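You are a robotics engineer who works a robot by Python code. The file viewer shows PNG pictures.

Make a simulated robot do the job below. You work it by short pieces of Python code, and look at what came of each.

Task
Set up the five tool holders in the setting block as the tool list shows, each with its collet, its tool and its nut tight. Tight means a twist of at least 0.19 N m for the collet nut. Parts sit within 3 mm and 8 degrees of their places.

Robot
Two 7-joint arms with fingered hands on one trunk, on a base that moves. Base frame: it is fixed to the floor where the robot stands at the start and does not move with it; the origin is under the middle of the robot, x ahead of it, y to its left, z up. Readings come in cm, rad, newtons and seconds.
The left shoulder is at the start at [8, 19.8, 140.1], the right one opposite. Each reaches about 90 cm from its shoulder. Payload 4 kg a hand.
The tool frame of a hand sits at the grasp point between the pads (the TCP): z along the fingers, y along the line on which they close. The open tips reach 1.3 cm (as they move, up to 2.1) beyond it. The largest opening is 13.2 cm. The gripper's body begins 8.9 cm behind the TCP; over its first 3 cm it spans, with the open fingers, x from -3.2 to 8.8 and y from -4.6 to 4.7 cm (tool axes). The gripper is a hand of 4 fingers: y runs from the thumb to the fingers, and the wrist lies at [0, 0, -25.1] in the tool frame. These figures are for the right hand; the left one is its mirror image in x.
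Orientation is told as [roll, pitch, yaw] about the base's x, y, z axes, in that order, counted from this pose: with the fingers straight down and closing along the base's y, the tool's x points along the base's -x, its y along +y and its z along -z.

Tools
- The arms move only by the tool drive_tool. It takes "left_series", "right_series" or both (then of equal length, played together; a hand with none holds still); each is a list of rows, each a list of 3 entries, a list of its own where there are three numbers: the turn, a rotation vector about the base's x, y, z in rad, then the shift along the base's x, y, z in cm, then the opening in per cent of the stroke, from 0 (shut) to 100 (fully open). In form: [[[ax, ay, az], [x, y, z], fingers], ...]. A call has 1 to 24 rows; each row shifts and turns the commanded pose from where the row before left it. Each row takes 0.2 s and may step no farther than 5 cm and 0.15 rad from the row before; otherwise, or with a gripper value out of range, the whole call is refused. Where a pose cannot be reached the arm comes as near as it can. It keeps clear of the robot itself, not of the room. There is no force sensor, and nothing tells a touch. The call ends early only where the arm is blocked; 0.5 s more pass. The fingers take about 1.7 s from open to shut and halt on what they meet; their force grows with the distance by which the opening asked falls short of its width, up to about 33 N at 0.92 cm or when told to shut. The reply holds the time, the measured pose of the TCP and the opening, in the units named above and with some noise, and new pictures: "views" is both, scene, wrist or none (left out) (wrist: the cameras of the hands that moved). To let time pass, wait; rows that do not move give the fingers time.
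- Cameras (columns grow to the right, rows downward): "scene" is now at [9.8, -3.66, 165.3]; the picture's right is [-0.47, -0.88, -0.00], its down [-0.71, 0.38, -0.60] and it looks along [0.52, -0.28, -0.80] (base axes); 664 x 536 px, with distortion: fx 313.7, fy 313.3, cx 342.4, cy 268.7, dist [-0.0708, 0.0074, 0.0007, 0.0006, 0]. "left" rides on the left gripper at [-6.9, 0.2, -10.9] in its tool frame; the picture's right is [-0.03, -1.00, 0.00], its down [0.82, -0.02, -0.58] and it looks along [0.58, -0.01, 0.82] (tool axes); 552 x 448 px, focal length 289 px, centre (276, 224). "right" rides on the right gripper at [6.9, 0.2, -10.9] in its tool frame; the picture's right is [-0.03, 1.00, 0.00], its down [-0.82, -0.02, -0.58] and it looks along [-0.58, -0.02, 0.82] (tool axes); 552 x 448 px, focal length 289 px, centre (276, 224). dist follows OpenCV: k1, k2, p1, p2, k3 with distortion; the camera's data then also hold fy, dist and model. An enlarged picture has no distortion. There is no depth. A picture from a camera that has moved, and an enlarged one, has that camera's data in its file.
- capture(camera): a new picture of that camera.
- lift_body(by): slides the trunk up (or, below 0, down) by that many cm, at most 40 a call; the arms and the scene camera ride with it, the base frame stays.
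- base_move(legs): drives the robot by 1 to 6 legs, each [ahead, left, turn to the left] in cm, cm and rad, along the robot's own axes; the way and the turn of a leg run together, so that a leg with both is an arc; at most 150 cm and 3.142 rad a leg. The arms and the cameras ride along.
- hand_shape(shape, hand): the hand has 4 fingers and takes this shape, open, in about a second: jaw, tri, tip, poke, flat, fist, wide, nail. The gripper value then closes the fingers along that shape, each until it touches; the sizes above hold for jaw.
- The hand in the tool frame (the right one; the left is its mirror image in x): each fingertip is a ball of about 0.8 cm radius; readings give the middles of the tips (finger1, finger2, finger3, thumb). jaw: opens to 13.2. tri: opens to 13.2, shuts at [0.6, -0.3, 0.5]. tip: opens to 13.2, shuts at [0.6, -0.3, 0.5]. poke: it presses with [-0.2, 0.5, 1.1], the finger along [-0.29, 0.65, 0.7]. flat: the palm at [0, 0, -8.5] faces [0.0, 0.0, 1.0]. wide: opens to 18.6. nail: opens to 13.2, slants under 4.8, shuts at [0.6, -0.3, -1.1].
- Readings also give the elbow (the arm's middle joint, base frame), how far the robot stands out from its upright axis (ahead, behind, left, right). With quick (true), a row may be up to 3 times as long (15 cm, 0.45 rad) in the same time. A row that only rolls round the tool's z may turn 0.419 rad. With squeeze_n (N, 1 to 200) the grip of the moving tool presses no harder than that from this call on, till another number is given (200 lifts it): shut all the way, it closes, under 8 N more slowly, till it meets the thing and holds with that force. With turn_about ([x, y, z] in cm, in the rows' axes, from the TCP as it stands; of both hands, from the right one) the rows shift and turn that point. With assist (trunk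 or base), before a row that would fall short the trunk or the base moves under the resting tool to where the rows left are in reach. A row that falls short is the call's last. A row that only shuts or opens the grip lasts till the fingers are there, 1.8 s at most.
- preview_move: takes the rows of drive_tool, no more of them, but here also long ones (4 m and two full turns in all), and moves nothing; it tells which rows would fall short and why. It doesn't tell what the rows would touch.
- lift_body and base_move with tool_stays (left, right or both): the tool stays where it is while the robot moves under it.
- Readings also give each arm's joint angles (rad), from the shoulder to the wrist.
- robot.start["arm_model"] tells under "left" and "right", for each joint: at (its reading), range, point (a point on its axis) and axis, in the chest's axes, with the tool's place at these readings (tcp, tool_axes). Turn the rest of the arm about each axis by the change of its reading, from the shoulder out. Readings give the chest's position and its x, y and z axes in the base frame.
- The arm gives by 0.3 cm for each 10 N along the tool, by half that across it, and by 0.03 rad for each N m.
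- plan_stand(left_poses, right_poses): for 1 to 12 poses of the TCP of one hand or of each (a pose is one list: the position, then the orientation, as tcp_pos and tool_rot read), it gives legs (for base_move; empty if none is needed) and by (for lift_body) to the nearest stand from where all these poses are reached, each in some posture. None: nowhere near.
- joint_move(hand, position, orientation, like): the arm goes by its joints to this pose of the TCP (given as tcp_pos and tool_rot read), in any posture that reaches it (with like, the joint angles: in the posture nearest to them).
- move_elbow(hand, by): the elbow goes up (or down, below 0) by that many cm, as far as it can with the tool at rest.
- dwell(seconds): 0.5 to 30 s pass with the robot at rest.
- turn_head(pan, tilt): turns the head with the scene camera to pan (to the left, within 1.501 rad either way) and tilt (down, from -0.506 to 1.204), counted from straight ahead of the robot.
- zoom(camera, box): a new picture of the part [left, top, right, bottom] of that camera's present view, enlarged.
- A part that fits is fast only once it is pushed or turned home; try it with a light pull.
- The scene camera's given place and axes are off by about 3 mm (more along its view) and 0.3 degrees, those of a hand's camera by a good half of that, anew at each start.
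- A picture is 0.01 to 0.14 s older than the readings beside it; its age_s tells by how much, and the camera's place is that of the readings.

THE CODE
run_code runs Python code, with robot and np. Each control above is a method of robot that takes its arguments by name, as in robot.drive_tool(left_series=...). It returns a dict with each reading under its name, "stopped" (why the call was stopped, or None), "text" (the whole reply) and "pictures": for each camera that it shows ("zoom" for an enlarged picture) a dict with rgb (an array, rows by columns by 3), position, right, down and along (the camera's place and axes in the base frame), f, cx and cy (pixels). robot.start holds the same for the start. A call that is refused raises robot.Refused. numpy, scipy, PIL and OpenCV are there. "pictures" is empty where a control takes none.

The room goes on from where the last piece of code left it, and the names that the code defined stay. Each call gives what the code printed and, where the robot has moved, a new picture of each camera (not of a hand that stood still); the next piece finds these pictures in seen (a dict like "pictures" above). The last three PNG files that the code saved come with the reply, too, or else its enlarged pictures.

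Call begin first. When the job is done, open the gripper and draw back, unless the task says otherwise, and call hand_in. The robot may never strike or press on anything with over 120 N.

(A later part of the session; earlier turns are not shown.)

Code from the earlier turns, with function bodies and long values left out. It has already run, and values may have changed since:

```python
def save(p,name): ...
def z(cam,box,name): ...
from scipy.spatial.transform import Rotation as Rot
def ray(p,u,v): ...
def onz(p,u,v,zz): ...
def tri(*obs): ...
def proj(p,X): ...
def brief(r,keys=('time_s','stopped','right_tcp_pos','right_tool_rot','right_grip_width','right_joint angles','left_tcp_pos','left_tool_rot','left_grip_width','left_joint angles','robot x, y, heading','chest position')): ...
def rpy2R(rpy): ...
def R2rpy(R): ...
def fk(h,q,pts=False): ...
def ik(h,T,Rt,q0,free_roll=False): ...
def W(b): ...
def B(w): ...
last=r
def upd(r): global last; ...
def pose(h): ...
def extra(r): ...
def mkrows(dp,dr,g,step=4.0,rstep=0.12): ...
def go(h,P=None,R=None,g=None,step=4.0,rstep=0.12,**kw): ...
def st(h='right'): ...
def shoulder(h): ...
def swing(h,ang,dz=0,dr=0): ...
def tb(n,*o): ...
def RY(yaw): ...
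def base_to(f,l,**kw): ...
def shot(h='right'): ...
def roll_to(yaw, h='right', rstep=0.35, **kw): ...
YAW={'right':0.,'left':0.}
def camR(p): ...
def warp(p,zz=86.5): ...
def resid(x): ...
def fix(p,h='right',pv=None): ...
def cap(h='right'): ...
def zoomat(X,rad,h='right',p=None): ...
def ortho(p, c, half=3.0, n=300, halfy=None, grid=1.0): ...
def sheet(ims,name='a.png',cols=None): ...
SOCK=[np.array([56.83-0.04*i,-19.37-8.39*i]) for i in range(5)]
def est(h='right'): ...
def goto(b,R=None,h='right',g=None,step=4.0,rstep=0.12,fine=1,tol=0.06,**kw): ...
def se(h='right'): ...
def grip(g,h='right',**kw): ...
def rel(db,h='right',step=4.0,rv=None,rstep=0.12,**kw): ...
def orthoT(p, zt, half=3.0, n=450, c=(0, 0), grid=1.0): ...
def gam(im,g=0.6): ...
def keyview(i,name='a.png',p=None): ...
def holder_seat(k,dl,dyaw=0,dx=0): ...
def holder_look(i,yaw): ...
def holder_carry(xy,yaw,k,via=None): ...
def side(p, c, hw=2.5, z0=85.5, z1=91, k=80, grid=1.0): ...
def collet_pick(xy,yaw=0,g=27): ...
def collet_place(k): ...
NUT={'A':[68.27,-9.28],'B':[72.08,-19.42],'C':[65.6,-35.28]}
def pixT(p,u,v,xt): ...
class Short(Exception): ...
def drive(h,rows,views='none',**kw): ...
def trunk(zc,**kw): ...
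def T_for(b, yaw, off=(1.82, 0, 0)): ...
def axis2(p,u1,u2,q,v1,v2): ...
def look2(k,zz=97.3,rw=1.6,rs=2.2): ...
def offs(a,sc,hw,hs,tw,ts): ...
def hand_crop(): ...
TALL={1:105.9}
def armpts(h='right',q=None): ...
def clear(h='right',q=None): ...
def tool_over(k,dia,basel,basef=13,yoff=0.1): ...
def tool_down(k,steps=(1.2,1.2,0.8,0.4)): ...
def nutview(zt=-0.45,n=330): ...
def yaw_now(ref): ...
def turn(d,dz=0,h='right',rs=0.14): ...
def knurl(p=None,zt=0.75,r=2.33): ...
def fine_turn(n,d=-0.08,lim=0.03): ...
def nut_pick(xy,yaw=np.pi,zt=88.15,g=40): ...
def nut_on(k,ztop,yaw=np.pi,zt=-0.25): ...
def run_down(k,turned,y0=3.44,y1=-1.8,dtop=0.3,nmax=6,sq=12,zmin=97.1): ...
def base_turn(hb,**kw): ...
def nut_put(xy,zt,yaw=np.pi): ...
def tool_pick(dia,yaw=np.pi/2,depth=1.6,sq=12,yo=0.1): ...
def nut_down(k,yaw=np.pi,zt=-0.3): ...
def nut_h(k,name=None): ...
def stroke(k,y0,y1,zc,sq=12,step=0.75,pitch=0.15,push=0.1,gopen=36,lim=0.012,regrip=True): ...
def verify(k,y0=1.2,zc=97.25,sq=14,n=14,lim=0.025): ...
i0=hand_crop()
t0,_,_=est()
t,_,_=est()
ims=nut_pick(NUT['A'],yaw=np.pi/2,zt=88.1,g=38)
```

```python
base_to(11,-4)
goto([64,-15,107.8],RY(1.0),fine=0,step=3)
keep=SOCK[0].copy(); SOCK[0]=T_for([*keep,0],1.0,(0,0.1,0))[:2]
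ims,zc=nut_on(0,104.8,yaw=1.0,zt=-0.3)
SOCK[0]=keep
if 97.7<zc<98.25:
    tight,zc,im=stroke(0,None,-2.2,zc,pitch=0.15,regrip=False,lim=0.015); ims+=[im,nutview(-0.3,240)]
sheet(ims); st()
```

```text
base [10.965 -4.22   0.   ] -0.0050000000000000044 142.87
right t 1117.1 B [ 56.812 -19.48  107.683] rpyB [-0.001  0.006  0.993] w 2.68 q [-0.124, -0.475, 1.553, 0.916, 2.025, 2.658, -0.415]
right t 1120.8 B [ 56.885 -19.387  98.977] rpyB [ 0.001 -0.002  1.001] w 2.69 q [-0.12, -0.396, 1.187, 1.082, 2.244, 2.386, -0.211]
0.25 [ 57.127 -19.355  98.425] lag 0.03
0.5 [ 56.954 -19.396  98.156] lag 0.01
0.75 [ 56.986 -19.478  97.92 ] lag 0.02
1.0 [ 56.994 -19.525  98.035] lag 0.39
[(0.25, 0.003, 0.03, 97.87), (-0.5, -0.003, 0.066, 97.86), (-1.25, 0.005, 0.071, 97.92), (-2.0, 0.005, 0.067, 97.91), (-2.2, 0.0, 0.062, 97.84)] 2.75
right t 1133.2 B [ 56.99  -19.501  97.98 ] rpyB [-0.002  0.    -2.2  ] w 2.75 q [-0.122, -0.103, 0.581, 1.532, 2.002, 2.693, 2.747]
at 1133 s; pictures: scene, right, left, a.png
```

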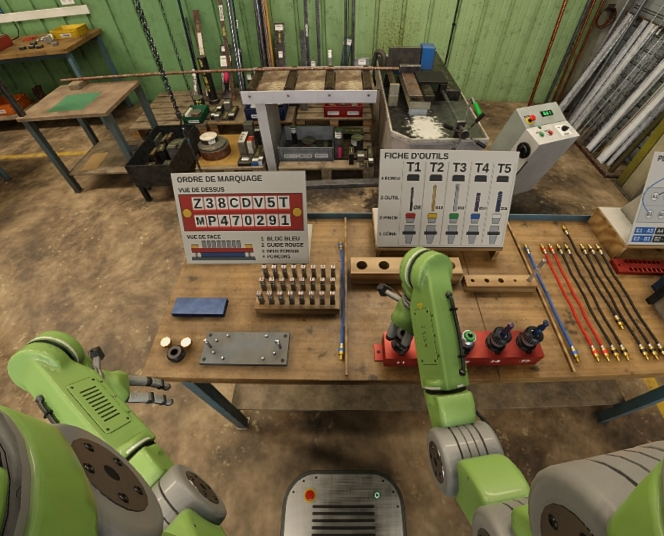

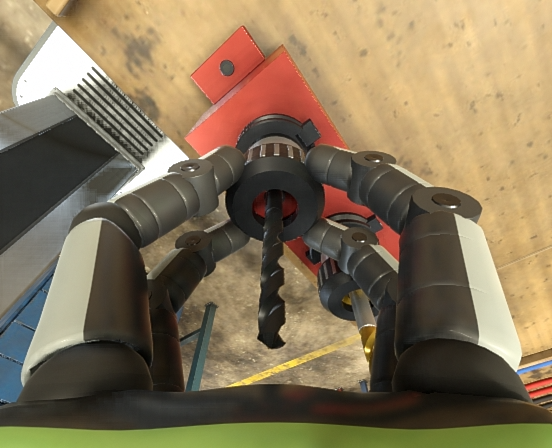

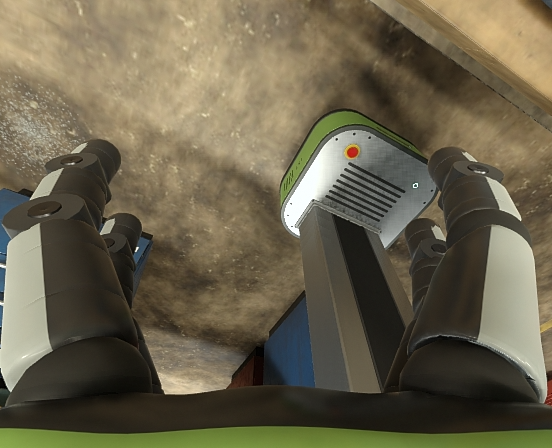

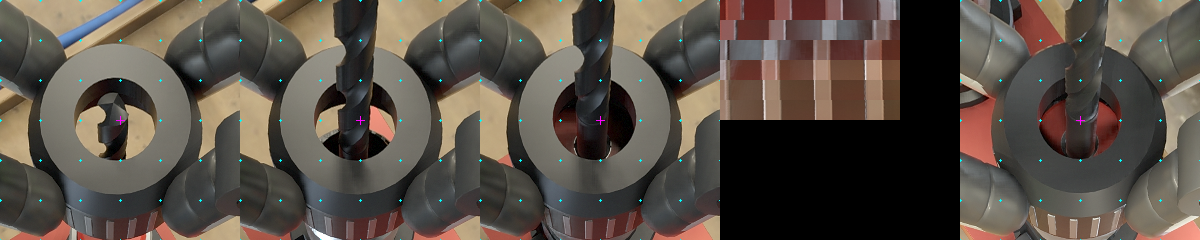

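```python
def run_down(k,turned,y0=3.44,y1=-1.8,dtop=0.3,nmax=9,sq=12,zmin=97.1,lim=0.016):
    S_=[]
    for n in range(nmax):
        zc=max(zmin,98.25-turned/2/np.pi*0.15-dtop)
        ym=float(np.clip(y0-(24.6-turned),y1,y0))
        tight,_,im=stroke(k,y0,ym,zc,push=0.05,sq=sq,lim=0.014)
        if not tight and ym>y1+0.01:
            tight,_,im=stroke(k,y0,y1,zc,step=0.15,regrip=False,lim=lim)
        S_.append(im); turned+=y0-YAW['right']; print('turned',round(turned,1))
        if tight: break
    sheet(S_+[nutview(-dtop,240)]); return turned
import io,contextlib
buf=io.StringIO()
with contextlib.redirect_stdout(buf): turned=run_down(0,3.2,1.0,-2.2,dtop=0.4)
print('\n'.join(l for l in buf.getvalue().split('\n') if not l.startswith('grip')))
```

```text
numpy/_core/fromnumeric.py:3860: RuntimeWarning: Mean of empty slice.
  return _methods._mean(a, axis=axis, dtype=dtype,
numpy/_core/_methods.py:144: RuntimeWarning: invalid value encountered in scalar divide
  ret = ret.dtype.type(ret / rcount)
[(0.25, 0.004, 0.025, 97.61), (-0.5, -0.003, 0.038, 97.57), (-1.25, -0.002, 0.034, 97.56), (-2.0, 0.004, 0.03, 97.64), (-2.2, -0.0, 0.025, 97.57)] 2.73
turned 6.4
[(0.25, -0.001, 0.018, 97.64), (-0.5, 0.002, 0.041, 97.59), (-1.25, 0.004, 0.051, 97.6), (-2.0, 0.004, 0.06, 97.58), (-2.2, 0.005, 0.06, 97.62)] 2.88
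turned 9.6
[(0.26, -0.002, 0.021, 97.48), (-0.49, 0.002, 0.027, 97.53), (-1.24, -0.0, 0.034, 97.48), (-1.99, -0.001, 0.036, 97.61), (-2.2, -0.003, 0.041, 97.53)] 2.87
turned 12.8
[(0.25, -0.001, 0.024, 97.38), (-0.5, 0.003, 0.039, 97.34), (-1.25, -0.001, 0.043, 97.35), (-2.0, -0.001, 0.036, 97.37), (-2.2, 0.001, 0.033, 97.41)] 2.81
turned 16.0
[(0.25, 0.002, 0.02, 97.37), (-0.5, 0.006, 0.04, 97.31), (-1.25, -0.002, 0.04, 97.29), (-2.0, -0.0, 0.035, 97.28), (-2.2, 0.003, 0.037, 97.25)] 2.76
turned 19.2
[(0.24, 0.0, 0.013, 97.34), (-0.51, 0.005, 0.016, 97.3), (-1.26, 0.002, 0.016, 97.25), (-2.01, 0.004, -0.004, 97.21), (-2.2, 0.002, -0.002, 97.28)] 2.67
turned 22.4
[(0.24, 0.001, -0.005, 97.25), (-0.51, 0.004, 0.01, 97.2), (-1.2, 0.004, 0.014, 97.15)] 2.63
[(-1.35, 0.002, -0.005, 97.2), (-1.5, 0.002, -0.007, 97.22), (-1.65, 0.003, -0.009, 97.18), (-1.8, 0.002, -0.017, 97.2), (-1.95, 0.003, -0.015, 97.16), (-2.1, 0.002, -0.011, 97.22), (-2.2, 0.0, -0.007, 97.16)] 2.68
turned 25.6
[] 3.11
[(0.85, 0.004, 0.006, 97.19), (0.7, -0.002, 0.019, 97.13), (0.55, -0.003, 0.028, 97.07), (0.4, -0.003, 0.032, 97.1), (0.25, -0.001, 0.038, 97.06), (0.1, -0.004, 0.032, 97.08), (-0.05, -0.001, 0.024, 97.06), (-0.2, -0.004, 0.024, 97.1), (-0.35, -0.004, 0.031, 97.15), (-0.5, -0.005, 0.039, 97.07), (-0.65, -0.003, 0.038, 97.14), (-0.8, 0.0, 0.039, 97.11), (-0.95, 0.003, 0.047, 97.07), (-1.1, 0.003, 0.05, 97.11), (-1.25, 0.009, 0.056, 97.05), (-1.4, 0.009, 0.062, 97.02), (-1.55, 0.007, 0.073, 97.12), (-1.7, 0.016, 0.079, 97.03), (-1.85, 0.019, 0.079, 97.14)] 2.91
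turned 28.5
at 1282 s; pictures: scene, right
```

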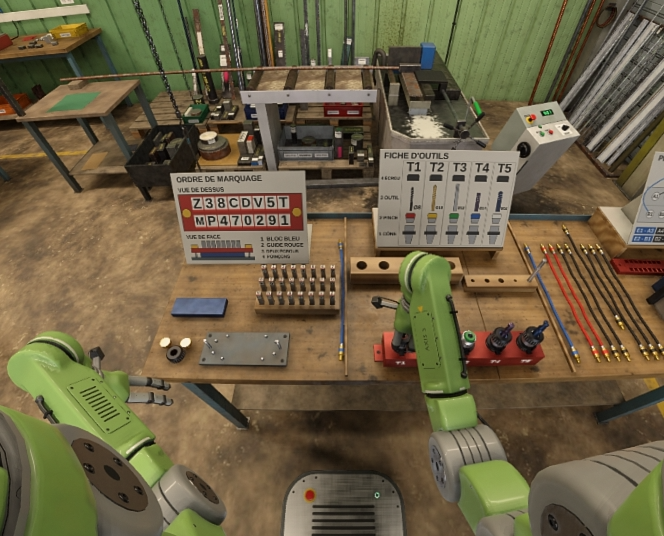

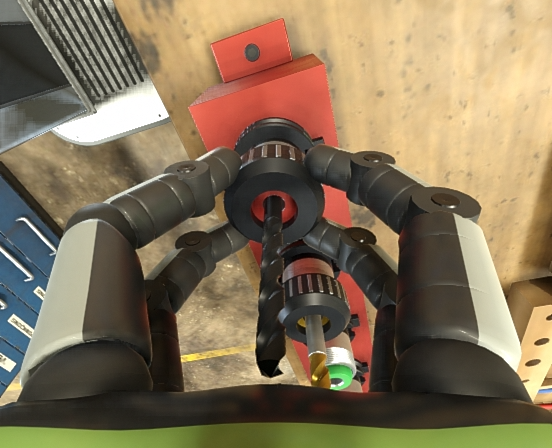

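```python
t,ya,R=yaw_now(YAW['right']); j0=last['right_joint angles'][6]; grip(36); t,yb,R=yaw_now(YAW['right']); print('spring back',round(ya-yb,3),round(last['right_joint angles'][6]-j0,3))
turn(0-YAW['right']); rel([0,0,12],step=2); se()
base_to(3,-16)
def RT(pitch,yaw=0): return Rot.from_rotvec(W([0,-pitch,0])).as_matrix()@RY(yaw)
goto([46,-36,106],RT(0.5),fine=0,g=100); goto([45,-36,98],RT(0.8),fine=0); p=se(); print(B(p['position']),B(p['along']))
```

```text
grip 4.82 [[1.75, 3.18, 0.48], [-1.85, 3.21, 0.55], [-1.76, -3.19, 0.5], [1.82, -3.05, 0.48]]
spring back 0.019 0.015
right t 1288.7 B [ 56.599 -19.482 109.229] rpyB [-0.003  0.003 -0.008] w 4.82 q [-0.122, -0.464, 1.573, 0.927, 1.929, 2.77, 0.487]
base [  2.33  -16.601   0.   ] -0.007000000000000006 143.28
right t 1293.3 B [ 44.972 -36.017  98.17 ] rpyB [-0.003 -0.803  0.005] w 13.21 q [0.0, -0.799, 0.442, 2.1, 2.848, 1.1, 1.265]
[ 32.144 -35.796 100.968] [ 0.989 -0.014 -0.15 ]
at 1293 s; pictures: scene, right, left
```

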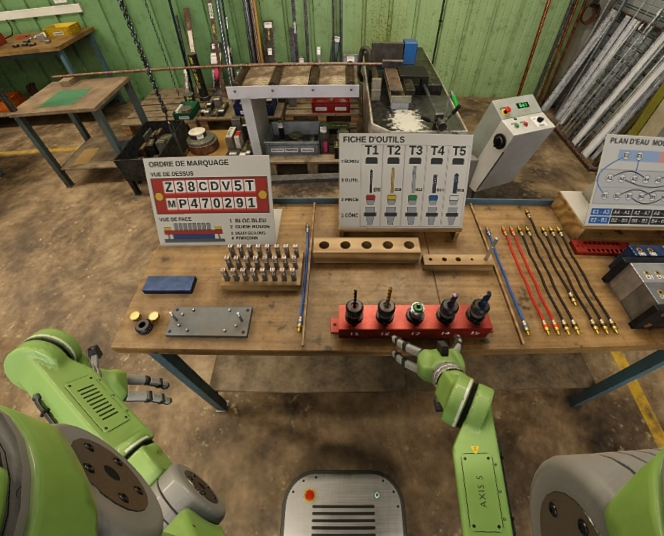

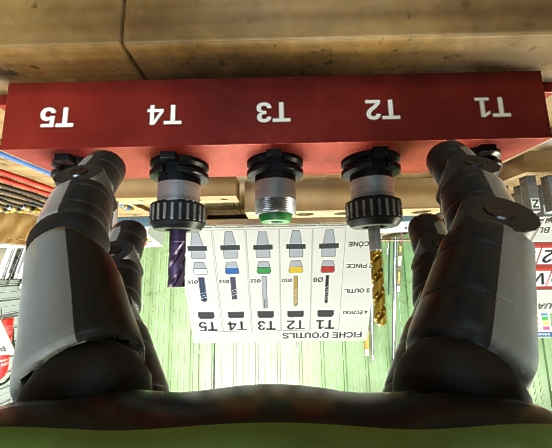

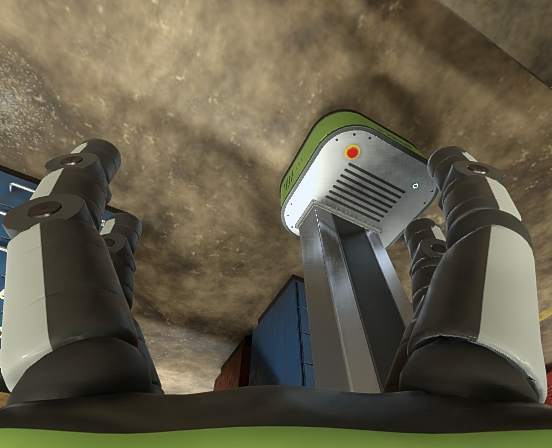

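```python
def fronts(ks,name='a.png',z0=90.5,z1=99.5,kk=80):
    ims=[]
    for k in ks:
        goto([45,SOCK[k][1],94],RT(0.8),fine=0); p=cap(); q=zoomat(W([*SOCK[k],(z0+z1)/2]),(z1-z0)/2+0.8,p=p)
        ims.append(gam(side(q,SOCK[k],2.7,z0,z1,kk),.65))
    sheet(ims,name); return ims
F4=fronts([0,1,3,4])
```

```text
!! None ['right hand out of reach, approached as far as the arm can: row 3 (row 3: joint 5 at its end (1 is at the shoulder); short by 2.1 cm and 0.0 rad)']
right t 1297.4 B [ 45.001 -35.846  94.03 ] rpyB [ 0.004 -0.796 -0.003] w 13.21 q [-0.012, -0.737, 0.346, 2.058, 2.866, 1.014, 1.311]
Traceback (most recent call last):
  File "code108", line 8, in <module>
    F4=fronts([0,1,3,4])
  File "code108", line 5, in fronts
    goto([45,SOCK[k][1],94],RT(0.8),fine=0); p=cap(); q=zoomat(W([*SOCK[k],(z0+z1)/2]),(z1-z0)/2+0.8,p=p)
    ~~~~^^^^^^^^^^^^^^^^^^^^^^^^^^^^^^^^^^^
  File "code17", line 13, in goto
    r=drive(h,mkrows(dp,dr,g,step,rstep),**kw)
  File "code45", line 8, in drive
    if out.get('stopped') or 'out of reach' in out['text']: st(h); raise Short(out.get('stopped') or 'reach')
                                                                   ^^^^^^^^^^^^^^^^^^^^^^^^^^^^^^^^^^^^^^^^^^
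Short: reach
at 1297 s; pictures: scene, right, 2649_zoom.png, 2653_zoom.png
```

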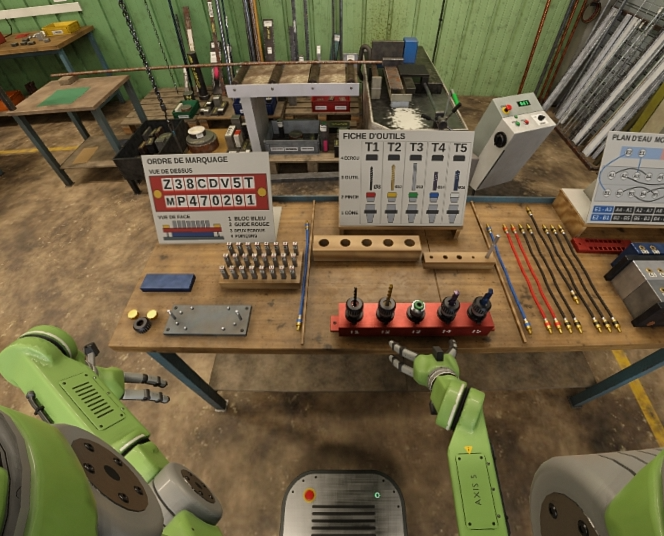

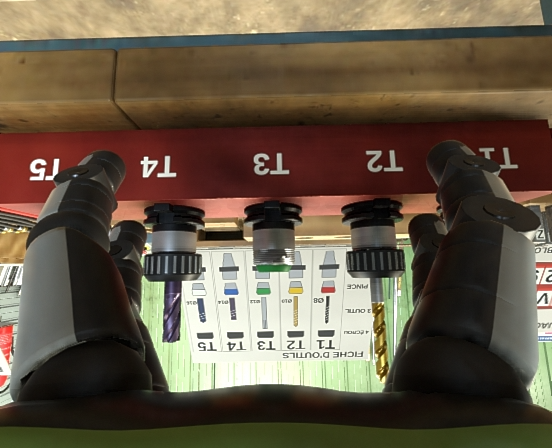

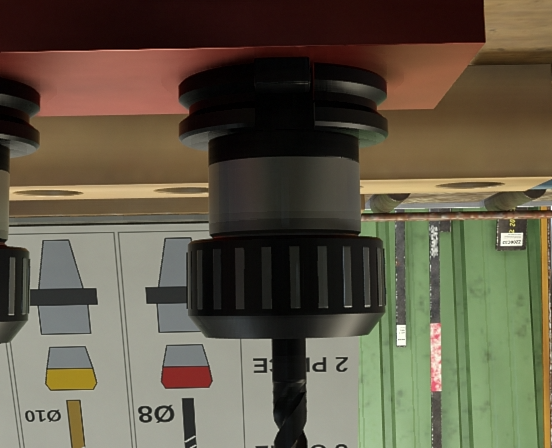

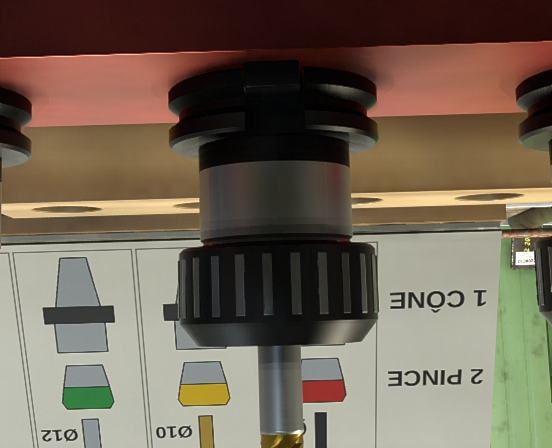

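```python
def fronts(ks,name='a.png',z0=90.5,z1=99.5,kk=80):
    ims=[]
    for k in ks:
        base_to(2.5,SOCK[k][1]+9)
        goto([45,SOCK[k][1],94],RT(0.8),fine=0); p=cap(); q=zoomat(W([*SOCK[k],(z0+z1)/2]),(z1-z0)/2+0.8,p=p)
        ims.append(gam(side(q,SOCK[k],2.7,z0,z1,kk),.65))
    sheet(ims,name); return ims
goto([45,-25.6,94],RT(0.8),fine=0)
F4=fronts([0,1,3,4],kk=70)
```

```text
base [ 2.491 -9.996  0.   ] -0.0020000000000000018 141.55
base [  2.288 -18.862   0.   ] -0.014000000000000012 141.63
base [  2.724 -35.175   0.   ] -0.0030000000000000027 142.27
base [  2.472 -43.942   0.   ] -0.006000000000000005 142.86
at 1309 s; pictures: scene, right, left, a.png
```

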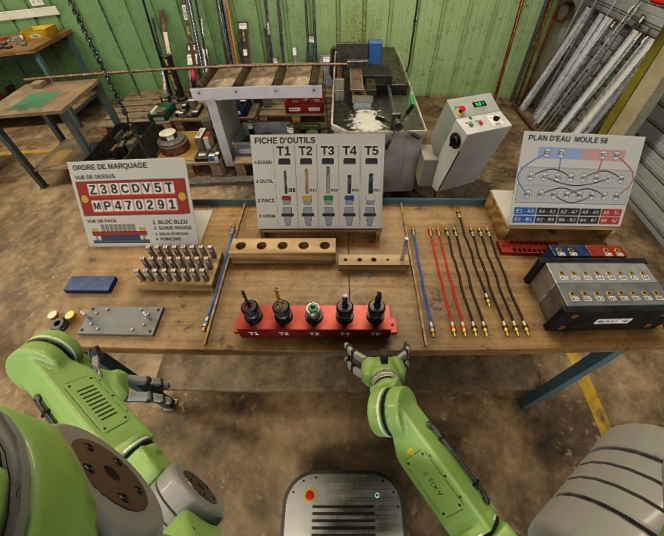

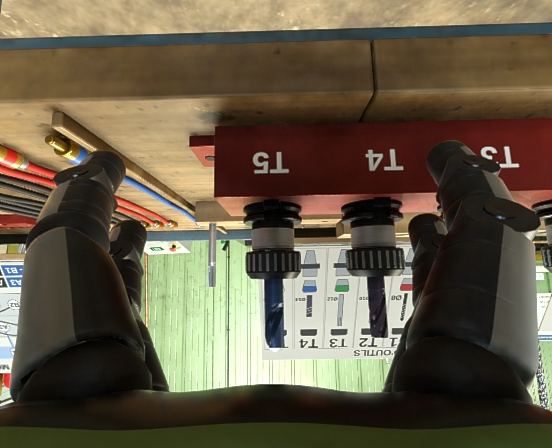

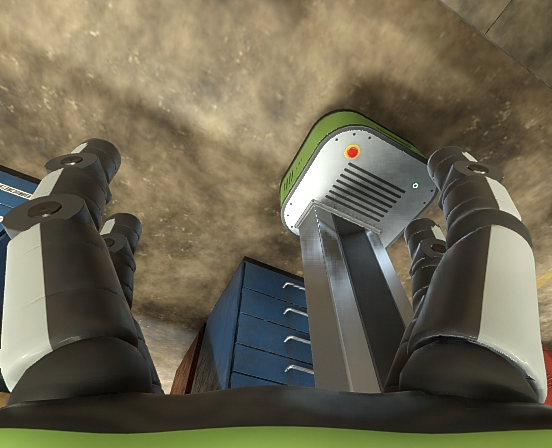

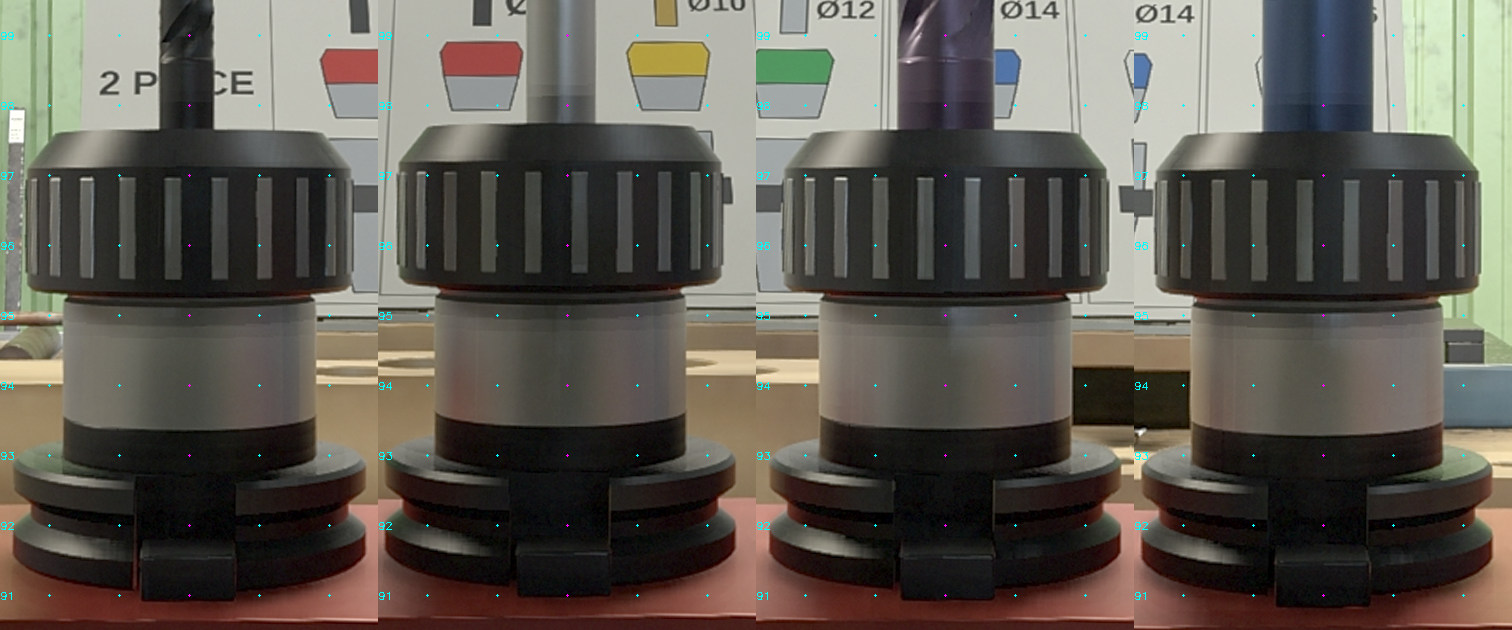

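```python
goto([45,SOCK[4][1],100],RT(0.8),fine=0); goto([46,SOCK[4][1],107],RT(0.4),fine=0); goto([52,SOCK[4][1],109],RT(0),fine=0,g=36); YAW['right']=0
base_to(12.5,-49)
goto([*SOCK[4],108],RY(0),fine=0); goto([*SOCK[4],99],RY(0),fine=0,step=2); goto([*SOCK[4],97.1],RY(0),step=1)
def profile(n,d,lim=0.03):
    kp,_=knurl(); tot=0; out=[]
    for i in range(n):
        turn(d,d/2/np.pi*0.15); t,y,R=yaw_now(YAW['right']); kn,_=knurl(); tot+=(kn-kp+np.pi/24)%(np.pi/12)-np.pi/24; kp=kn
        out.append((round(float(YAW['right']),2),round(float(y-YAW['right']),3),round(float(tot),3)))
        if abs(y-YAW['right'])>lim: break
    print(out)
drive('right',[[[0,0,0],[0,0,0],0]],squeeze_n=20); _,YAW['right'],_=yaw_now(0)
profile(20,0.08,0.045)
```

```text
base [ 12.862 -49.129   0.   ] -0.0030000000000000027 143.22
[(0.08, -0.006, -0.049), (0.16, -0.015, -0.077), (0.24, -0.014, -0.071), (0.32, -0.006, -0.064), (0.4, -0.001, -0.061), (0.48, -0.006, -0.077), (0.56, -0.015, -0.081), (0.64, -0.012, -0.078), (0.72, -0.002, -0.075), (0.8, -0.005, -0.072), (0.88, -0.005, -0.076), (0.96, -0.003, -0.081), (1.04, -0.007, -0.078), (1.12, -0.006, -0.079), (1.2, -0.006, -0.086), (1.28, -0.002, -0.087), (1.36, -0.002, -0.096), (1.44, -0.002, -0.092), (1.52, -0.001, -0.089), (1.6, -0.001, -0.1)]
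at 1334 s; pictures: scene, right, left, 2770_zoom.png, 2774_zoom.png, 2778_zoom.png
```

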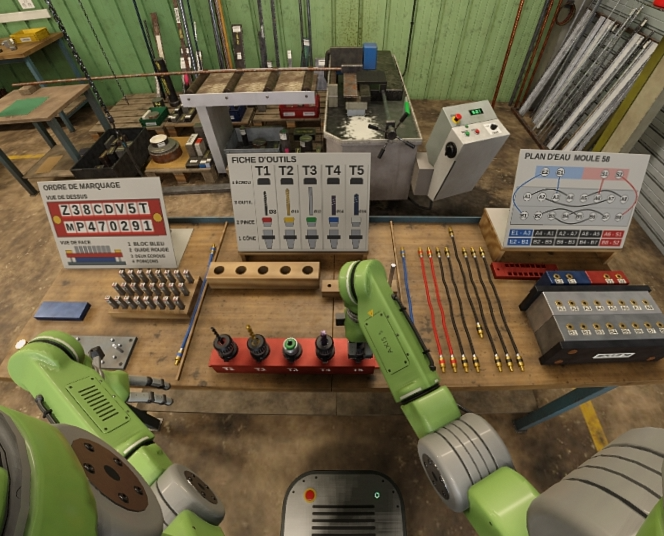

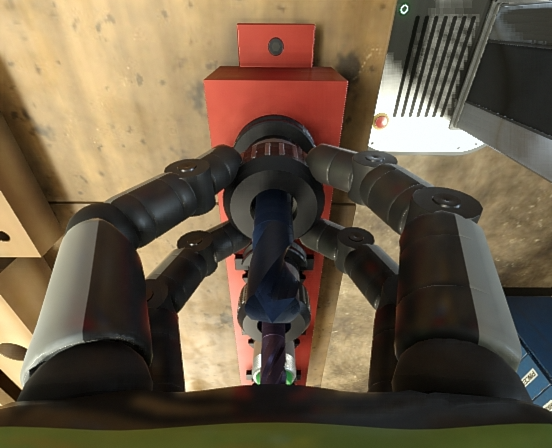

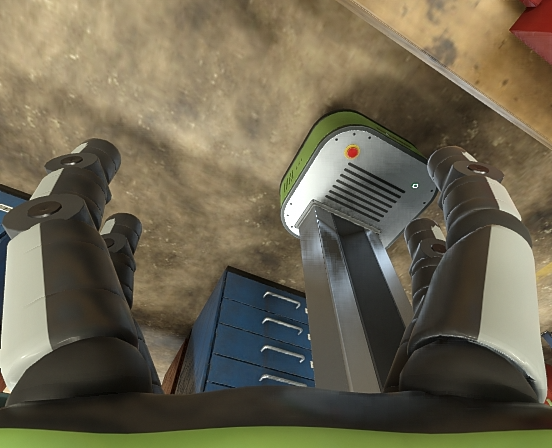

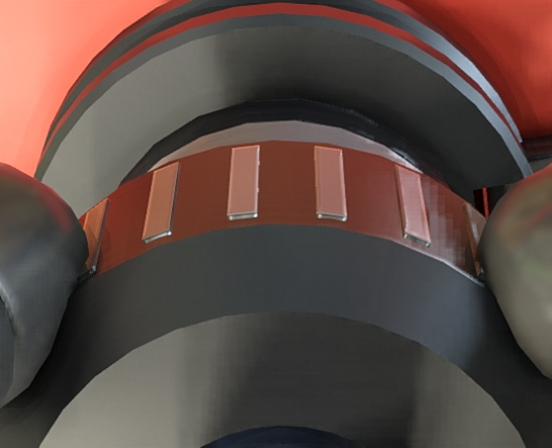

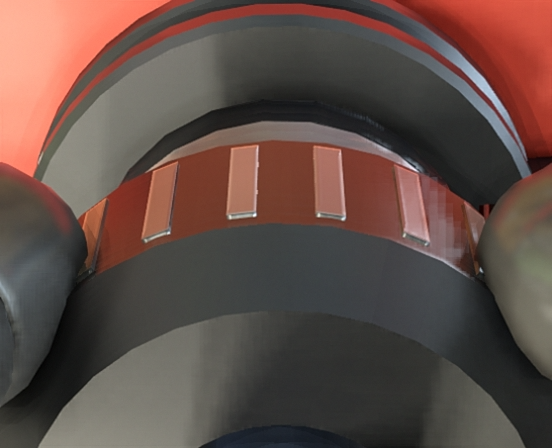

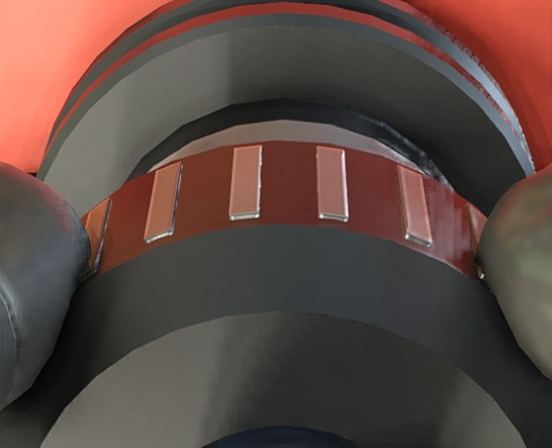

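```python
profile(8,-0.1,0.03); profile(24,-0.06,0.032); sheet([nutview(-0.45)])
```

```text
[(1.5, -0.003, 0.002), (1.4, -0.0, 0.004), (1.3, -0.003, 0.01), (1.2, -0.005, 0.013), (1.1, -0.007, 0.01), (1.0, 0.001, 0.003), (0.9, -0.001, 0.009), (0.8, -0.005, 0.014)]
[(0.74, -0.002, 0.003), (0.68, -0.005, 0.004), (0.62, -0.001, 0.001), (0.56, -0.003, 0.017), (0.5, 0.001, 0.023), (0.44, 0.004, 0.03), (0.38, -0.0, 0.032), (0.32, 0.0, 0.013), (0.26, -0.004, 0.013), (0.2, -0.005, 0.009), (0.14, -0.004, 0.012), (0.08, 0.007, 0.041), (0.02, 0.022, 0.07), (-0.04, 0.027, 0.123), (-0.1, 0.031, 0.198), (-0.16, 0.037, 0.265)]
at 1351 s; pictures: scene, right, a.png
```

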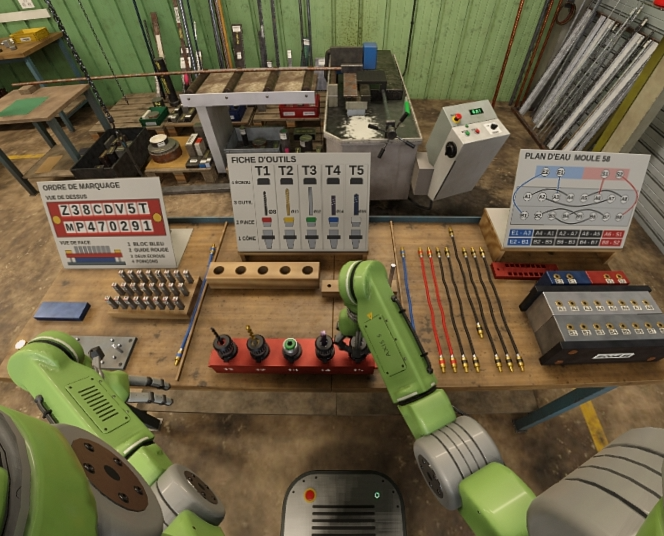

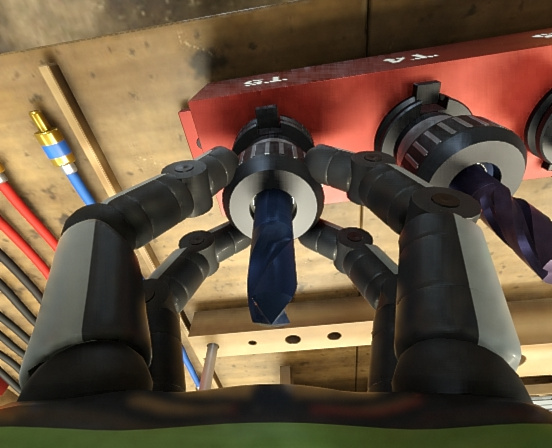

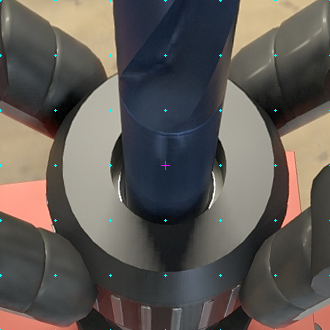

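```python
t,ya,R=yaw_now(YAW['right']); grip(36); t,yb,R=yaw_now(YAW['right']); print('spring back',round(ya-yb,3))
turn(0-YAW['right']); rel([0,0,9.8],step=2); goto([*SOCK[3],106.5],RY(0),fine=0); goto([*SOCK[3],99],RY(0),fine=0,step=2); goto([*SOCK[3],97.05],RY(0),step=1)
drive('right',[[[0,0,0],[0,0,0],0]],squeeze_n=22); _,YAW['right'],_=yaw_now(0)
profile(28,0.08,0.05)
profile(45,-0.08,0.038); sheet([nutview(-0.45)])
```

```text
grip 4.82 [[1.75, 3.15, 0.49], [-1.74, 3.08, 0.44], [-1.83, -3.24, 0.5], [1.87, -3.19, 0.51]]
spring back 0.039
[(0.08, -0.002, -0.025), (0.16, -0.01, -0.073), (0.24, -0.015, -0.147), (0.32, -0.022, -0.151), (0.4, -0.011, -0.142), (0.48, -0.016, -0.145), (0.56, -0.013, -0.142), (0.64, -0.013, -0.139), (0.72, -0.009, -0.139), (0.8, -0.012, -0.139), (0.88, -0.006, -0.137), (0.96, -0.006, -0.131), (1.04, -0.009, -0.126), (1.12, -0.008, -0.122), (1.2, -0.006, -0.12), (1.28, -0.003, -0.121), (1.36, -0.006, -0.121), (1.44, 0.002, -0.118), (1.52, 0.002, -0.116), (1.6, 0.001, -0.112), (1.68, 0.004, -0.109), (1.76, -0.0, -0.11), (1.84, -0.0, -0.109), (1.92, -0.002, -0.108), (2.0, 0.004, -0.103), (2.08, 0.001, -0.102), (2.16, 0.003, -0.101), (2.24, 0.001, -0.101)]
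[(2.16, 0.007, 0.007), (2.08, 0.002, 0.008), (2.0, 0.002, 0.007), (1.92, 0.002, 0.009), (1.84, 0.005, 0.008), (1.76, 0.003, 0.01), (1.68, 0.005, 0.014), (1.6, 0.009, 0.012), (1.52, 0.006, 0.016), (1.44, 0.007, 0.012), (1.36, 0.005, 0.019), (1.28, 0.008, 0.028), (1.2, 0.01, 0.025), (1.12, 0.01, 0.033), (1.04, 0.011, 0.038), (0.96, 0.009, 0.043), (0.88, 0.01, 0.047), (0.8, 0.012, 0.047), (0.72, 0.015, 0.048), (0.64, 0.015, 0.047), (0.56, 0.022, 0.05), (0.48, 0.019, 0.056), (0.4, 0.019, 0.064), (0.32, 0.023, 0.071), (0.24, 0.022, 0.066), (0.16, 0.023, 0.077), (0.08, 0.027, 0.084), (-0.0, 0.032, 0.088), (-0.08, 0.033, 0.09), (-0.16, 0.038, 0.091), (-0.24, 0.032, 0.125), (-0.32, 0.032, 0.137), (-0.4, 0.037, 0.16), (-0.48, 0.043, 0.175)]
at 1404 s; pictures: scene, right, a.png
```

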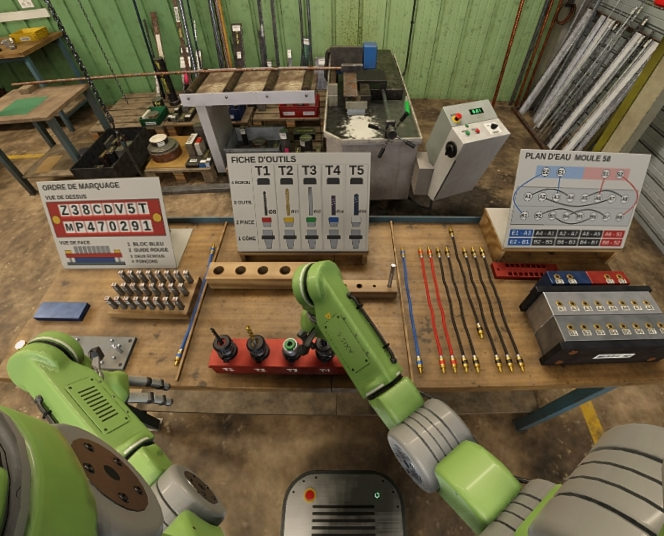

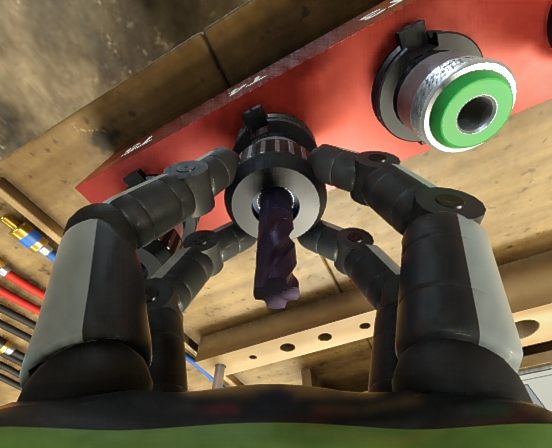

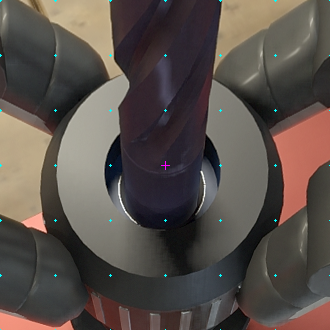

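```python
t,ya,R=yaw_now(YAW['right']); grip(36); t,yb,R=yaw_now(YAW['right']); print('spring back',round(ya-yb,3))
turn(0-YAW['right']); rel([0,0,12],step=2)
def holeview(k,zt=97.6,half=1.4,n=420):
    p=cap(); q=zoomat(W([*SOCK[k],97.3]),1.7,p=p); return gam(ortho(q,[*SOCK[k],zt],half,n,grid=0),.55)
base_to(11,-24)
HVS=[]
for k in (0,1,2,3,4):
    goto([SOCK[k][0],SOCK[k][1],109],RY(0),fine=0); HVS.append(holeview(k,97.6 if k!=2 else 96.85,1.4 if k!=2 else 2.0))
sheet(HVS,cols=3)
```

```text
grip 4.8 [[1.82, 3.2, 0.46], [-1.76, 3.21, 0.46], [-1.77, -3.19, 0.51], [1.81, -3.24, 0.51]]
spring back 0.039
base [ 10.565 -23.918   0.   ] -0.0040000000000000036 143.35
at 1418 s; pictures: scene, right, left, a.png
```

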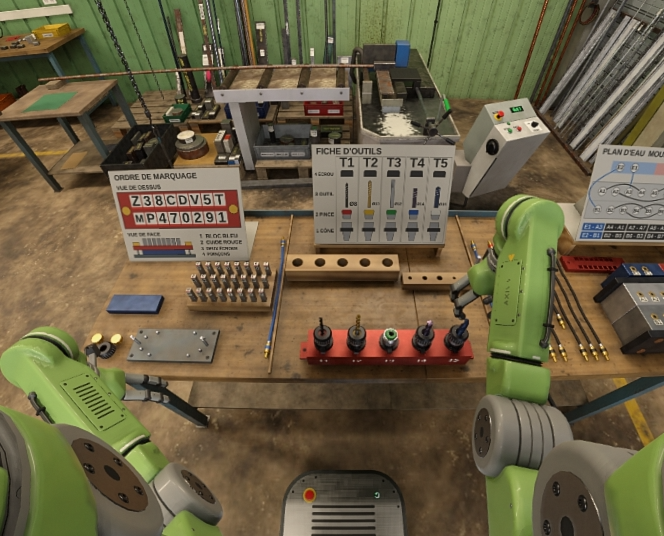

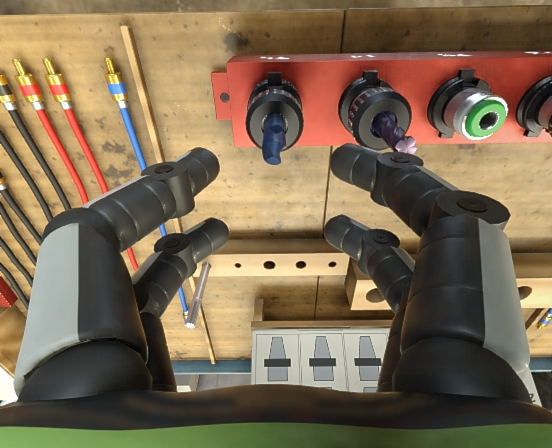

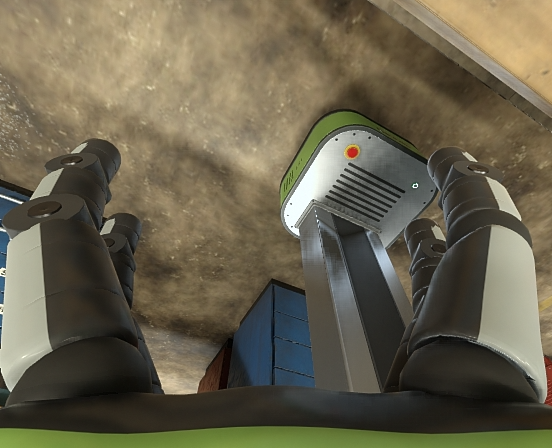

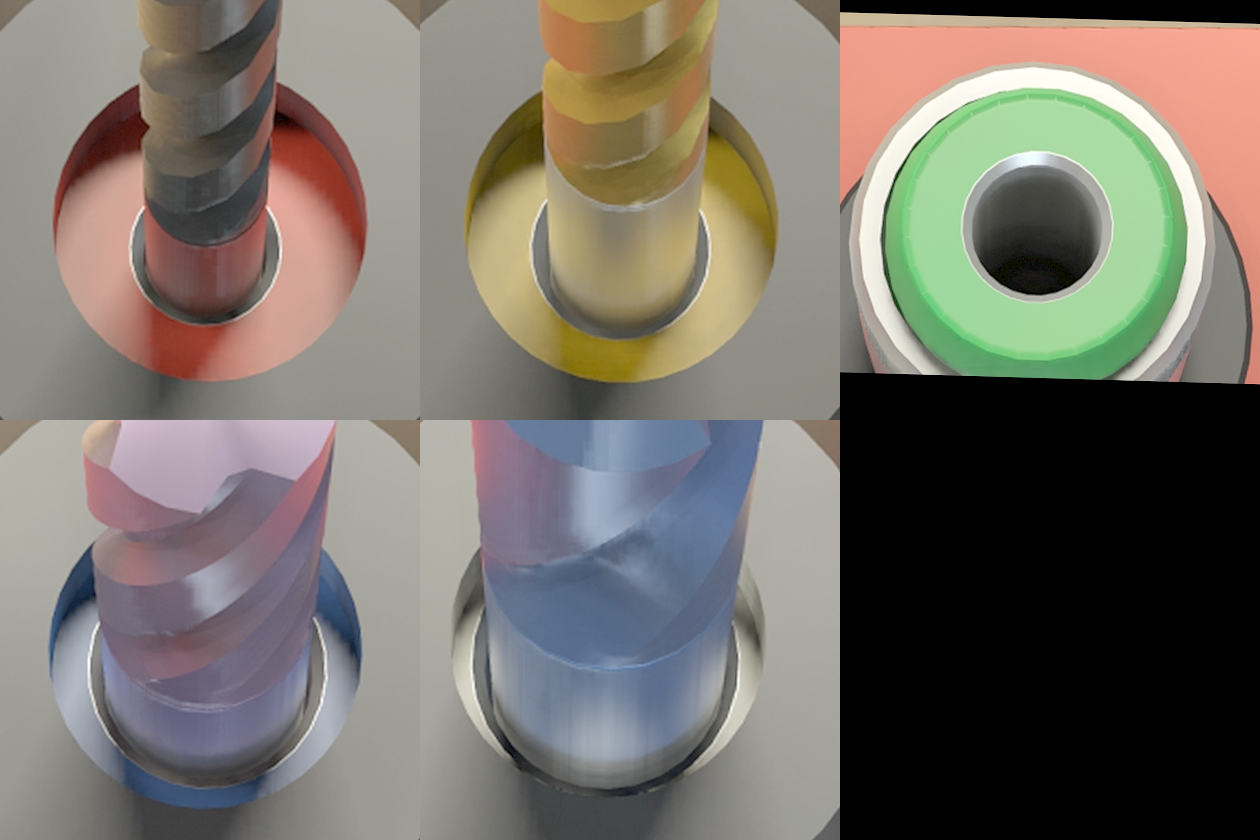

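```python
goto([*SOCK[1],109],RY(0),fine=0); goto([*SOCK[1],99],RY(0),fine=0,step=2); goto([*SOCK[1],97.2],RY(0),step=1); YAW['right']=0
def hv(k): 
    p=cap(); q=zoomat(W([*SOCK[k],97.6]),2.0,p=p); return gam(ortho(q,[*SOCK[k],97.1],1.5,260,grid=0),.55)
def profile2(k,n,d,lim=0.03,every=4):
    kp,_=knurl(); tot=0; out=[]; ims=[]
    for i in range(n):
        turn(d,d/2/np.pi*0.15); t,y,R=yaw_now(YAW['right']); kn,_=knurl(); tot+=(kn-kp+np.pi/24)%(np.pi/12)-np.pi/24; kp=kn
        out.append((round(float(YAW['right']),2),round(float(y-YAW['right']),3),round(float(tot),3)))
        if i%every==every-1: ims.append(hv(k))
        if abs(y-YAW['right'])>lim: break
    print(out); return ims
i0=hv(1)
drive('right',[[[0,0,0],[0,0,0],0]],squeeze_n=20); _,YAW['right'],_=yaw_now(0)
A1=profile2(1,18,0.055,0.045,6); turn(-0.0001); A2=profile2(1,26,-0.055,0.028,6); i1=hv(1)
sheet([i0]+A1+A2+[i1],cols=5)
```

```text
[(0.06, -0.007, -0.016), (0.12, -0.013, -0.047), (0.17, -0.019, -0.052), (0.23, -0.005, -0.044), (0.28, -0.007, -0.05), (0.34, -0.004, -0.057), (0.39, -0.011, -0.072), (0.45, -0.008, -0.076), (0.5, -0.007, -0.079), (0.56, -0.009, -0.081), (0.61, -0.003, -0.074), (0.67, -0.006, -0.058), (0.72, -0.002, -0.046), (0.78, -0.006, -0.048), (0.83, -0.004, -0.049), (0.89, -0.007, -0.051), (0.94, -0.005, -0.056), (1.0, -0.006, -0.059)]
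[(0.94, -0.0, 0.008), (0.89, 0.002, 0.011), (0.83, -0.001, 0.013), (0.78, 0.003, 0.015), (0.72, 0.002, 0.017), (0.67, 0.001, 0.012), (0.61, 0.003, 0.003), (0.56, 0.004, -0.003), (0.5, -0.002, -0.004), (0.45, 0.003, -0.001), (0.39, 0.004, 0.002), (0.34, 0.006, 0.008), (0.28, 0.007, 0.019), (0.23, 0.007, 0.018), (0.17, 0.003, 0.024), (0.12, 0.004, 0.025), (0.06, 0.012, 0.043), (0.01, 0.009, 0.05), (-0.05, 0.021, 0.092), (-0.1, 0.032, 0.132)]
at 1452 s; pictures: scene, right, a.png
```

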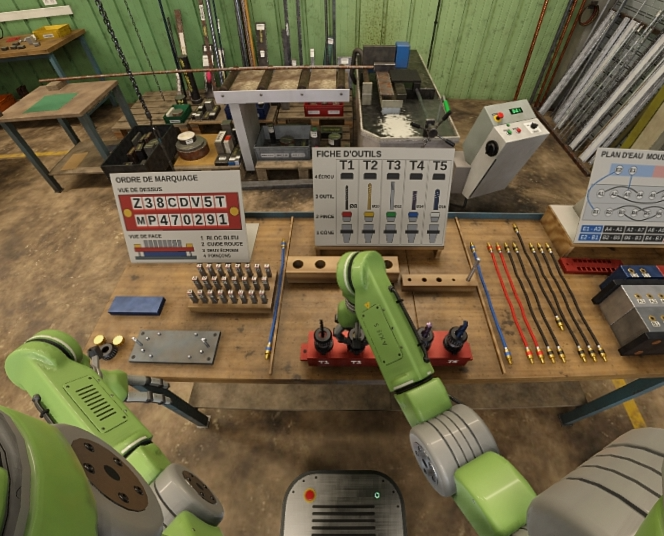

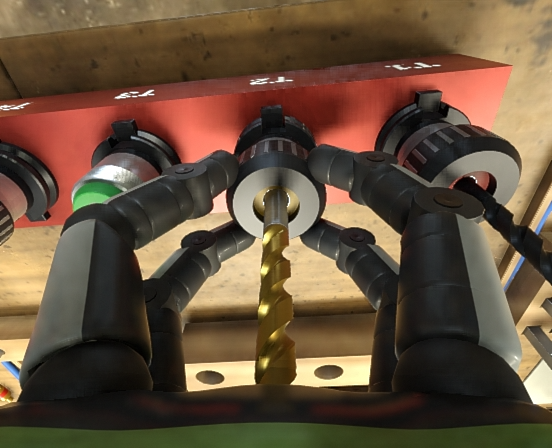

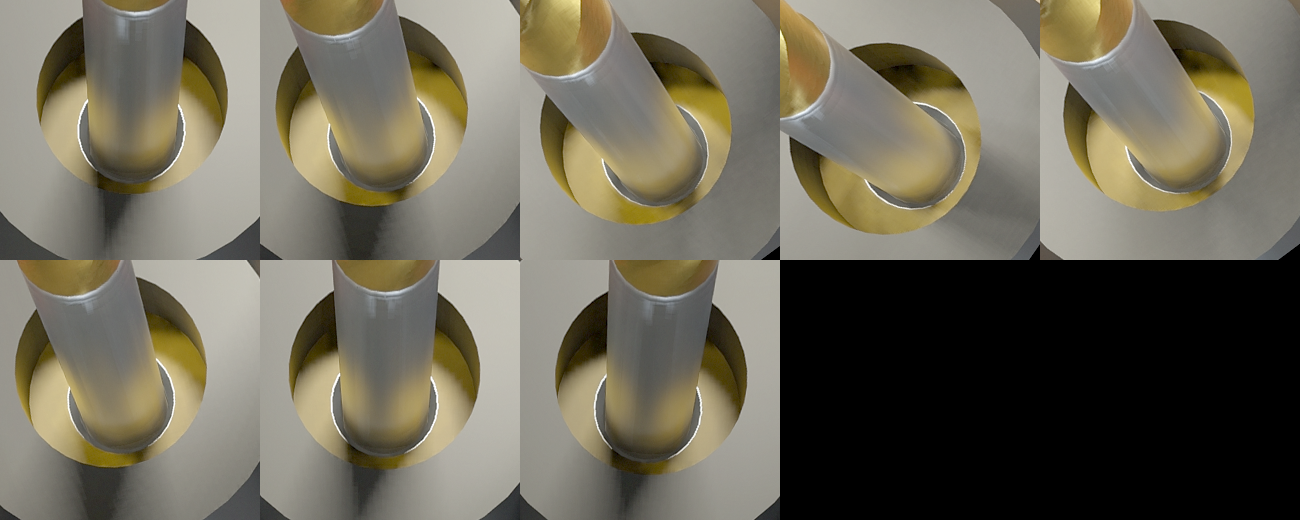

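```python
grip(36); turn(0-YAW['right']); rel([0,0,12],step=2)
def to_front(k):
    base_to(2.5,SOCK[k][1]+9)
    goto([46,SOCK[k][1],108],RT(0.4),fine=0,g=100); goto([45,SOCK[k][1],100],RT(0.8),fine=0); goto([47,SOCK[k][1],94.2],RT(0.8),fine=0)
def from_front():
    t,_,_=est(); l=B(t)[1]
    goto([45,l,100],RT(0.8),fine=0); goto([46,l,107],RT(0.4),fine=0); goto([49,l,109],RT(0),fine=0,g=36); YAW['right']=0
def fview(k,z0=92.8,z1=98.3,kk=130,hw=2.5):
    p=cap(); q=zoomat(W([*SOCK[k],(z0+z1)/2]),(z1-z0)/2+0.5,p=p); print('cam',B(p['position'])); return gam(side(q,SOCK[k],hw,z0,z1,kk),.65)
to_front(2); G0=fview(2)
base_to(2.5,SOCK[0][1]+9); goto([47,SOCK[0][1],94.2],RT(0.8),fine=0); R1=fview(0)
sheet([G0,R1])
```

```text
grip 4.95 [[1.8, 3.14, 0.53], [-1.83, 3.23, 0.53], [-1.85, -3.29, 0.47], [1.79, -3.21, 0.57]]
base [  2.954 -27.763   0.   ] -0.0020000000000000018 142.92
cam [ 34.533 -36.057  96.93 ]
base [  2.111 -10.065   0.   ] 0.0020000000000000018 142.91
cam [ 34.338 -18.967  96.999]
at 1464 s; pictures: scene, right, left, a.png
```

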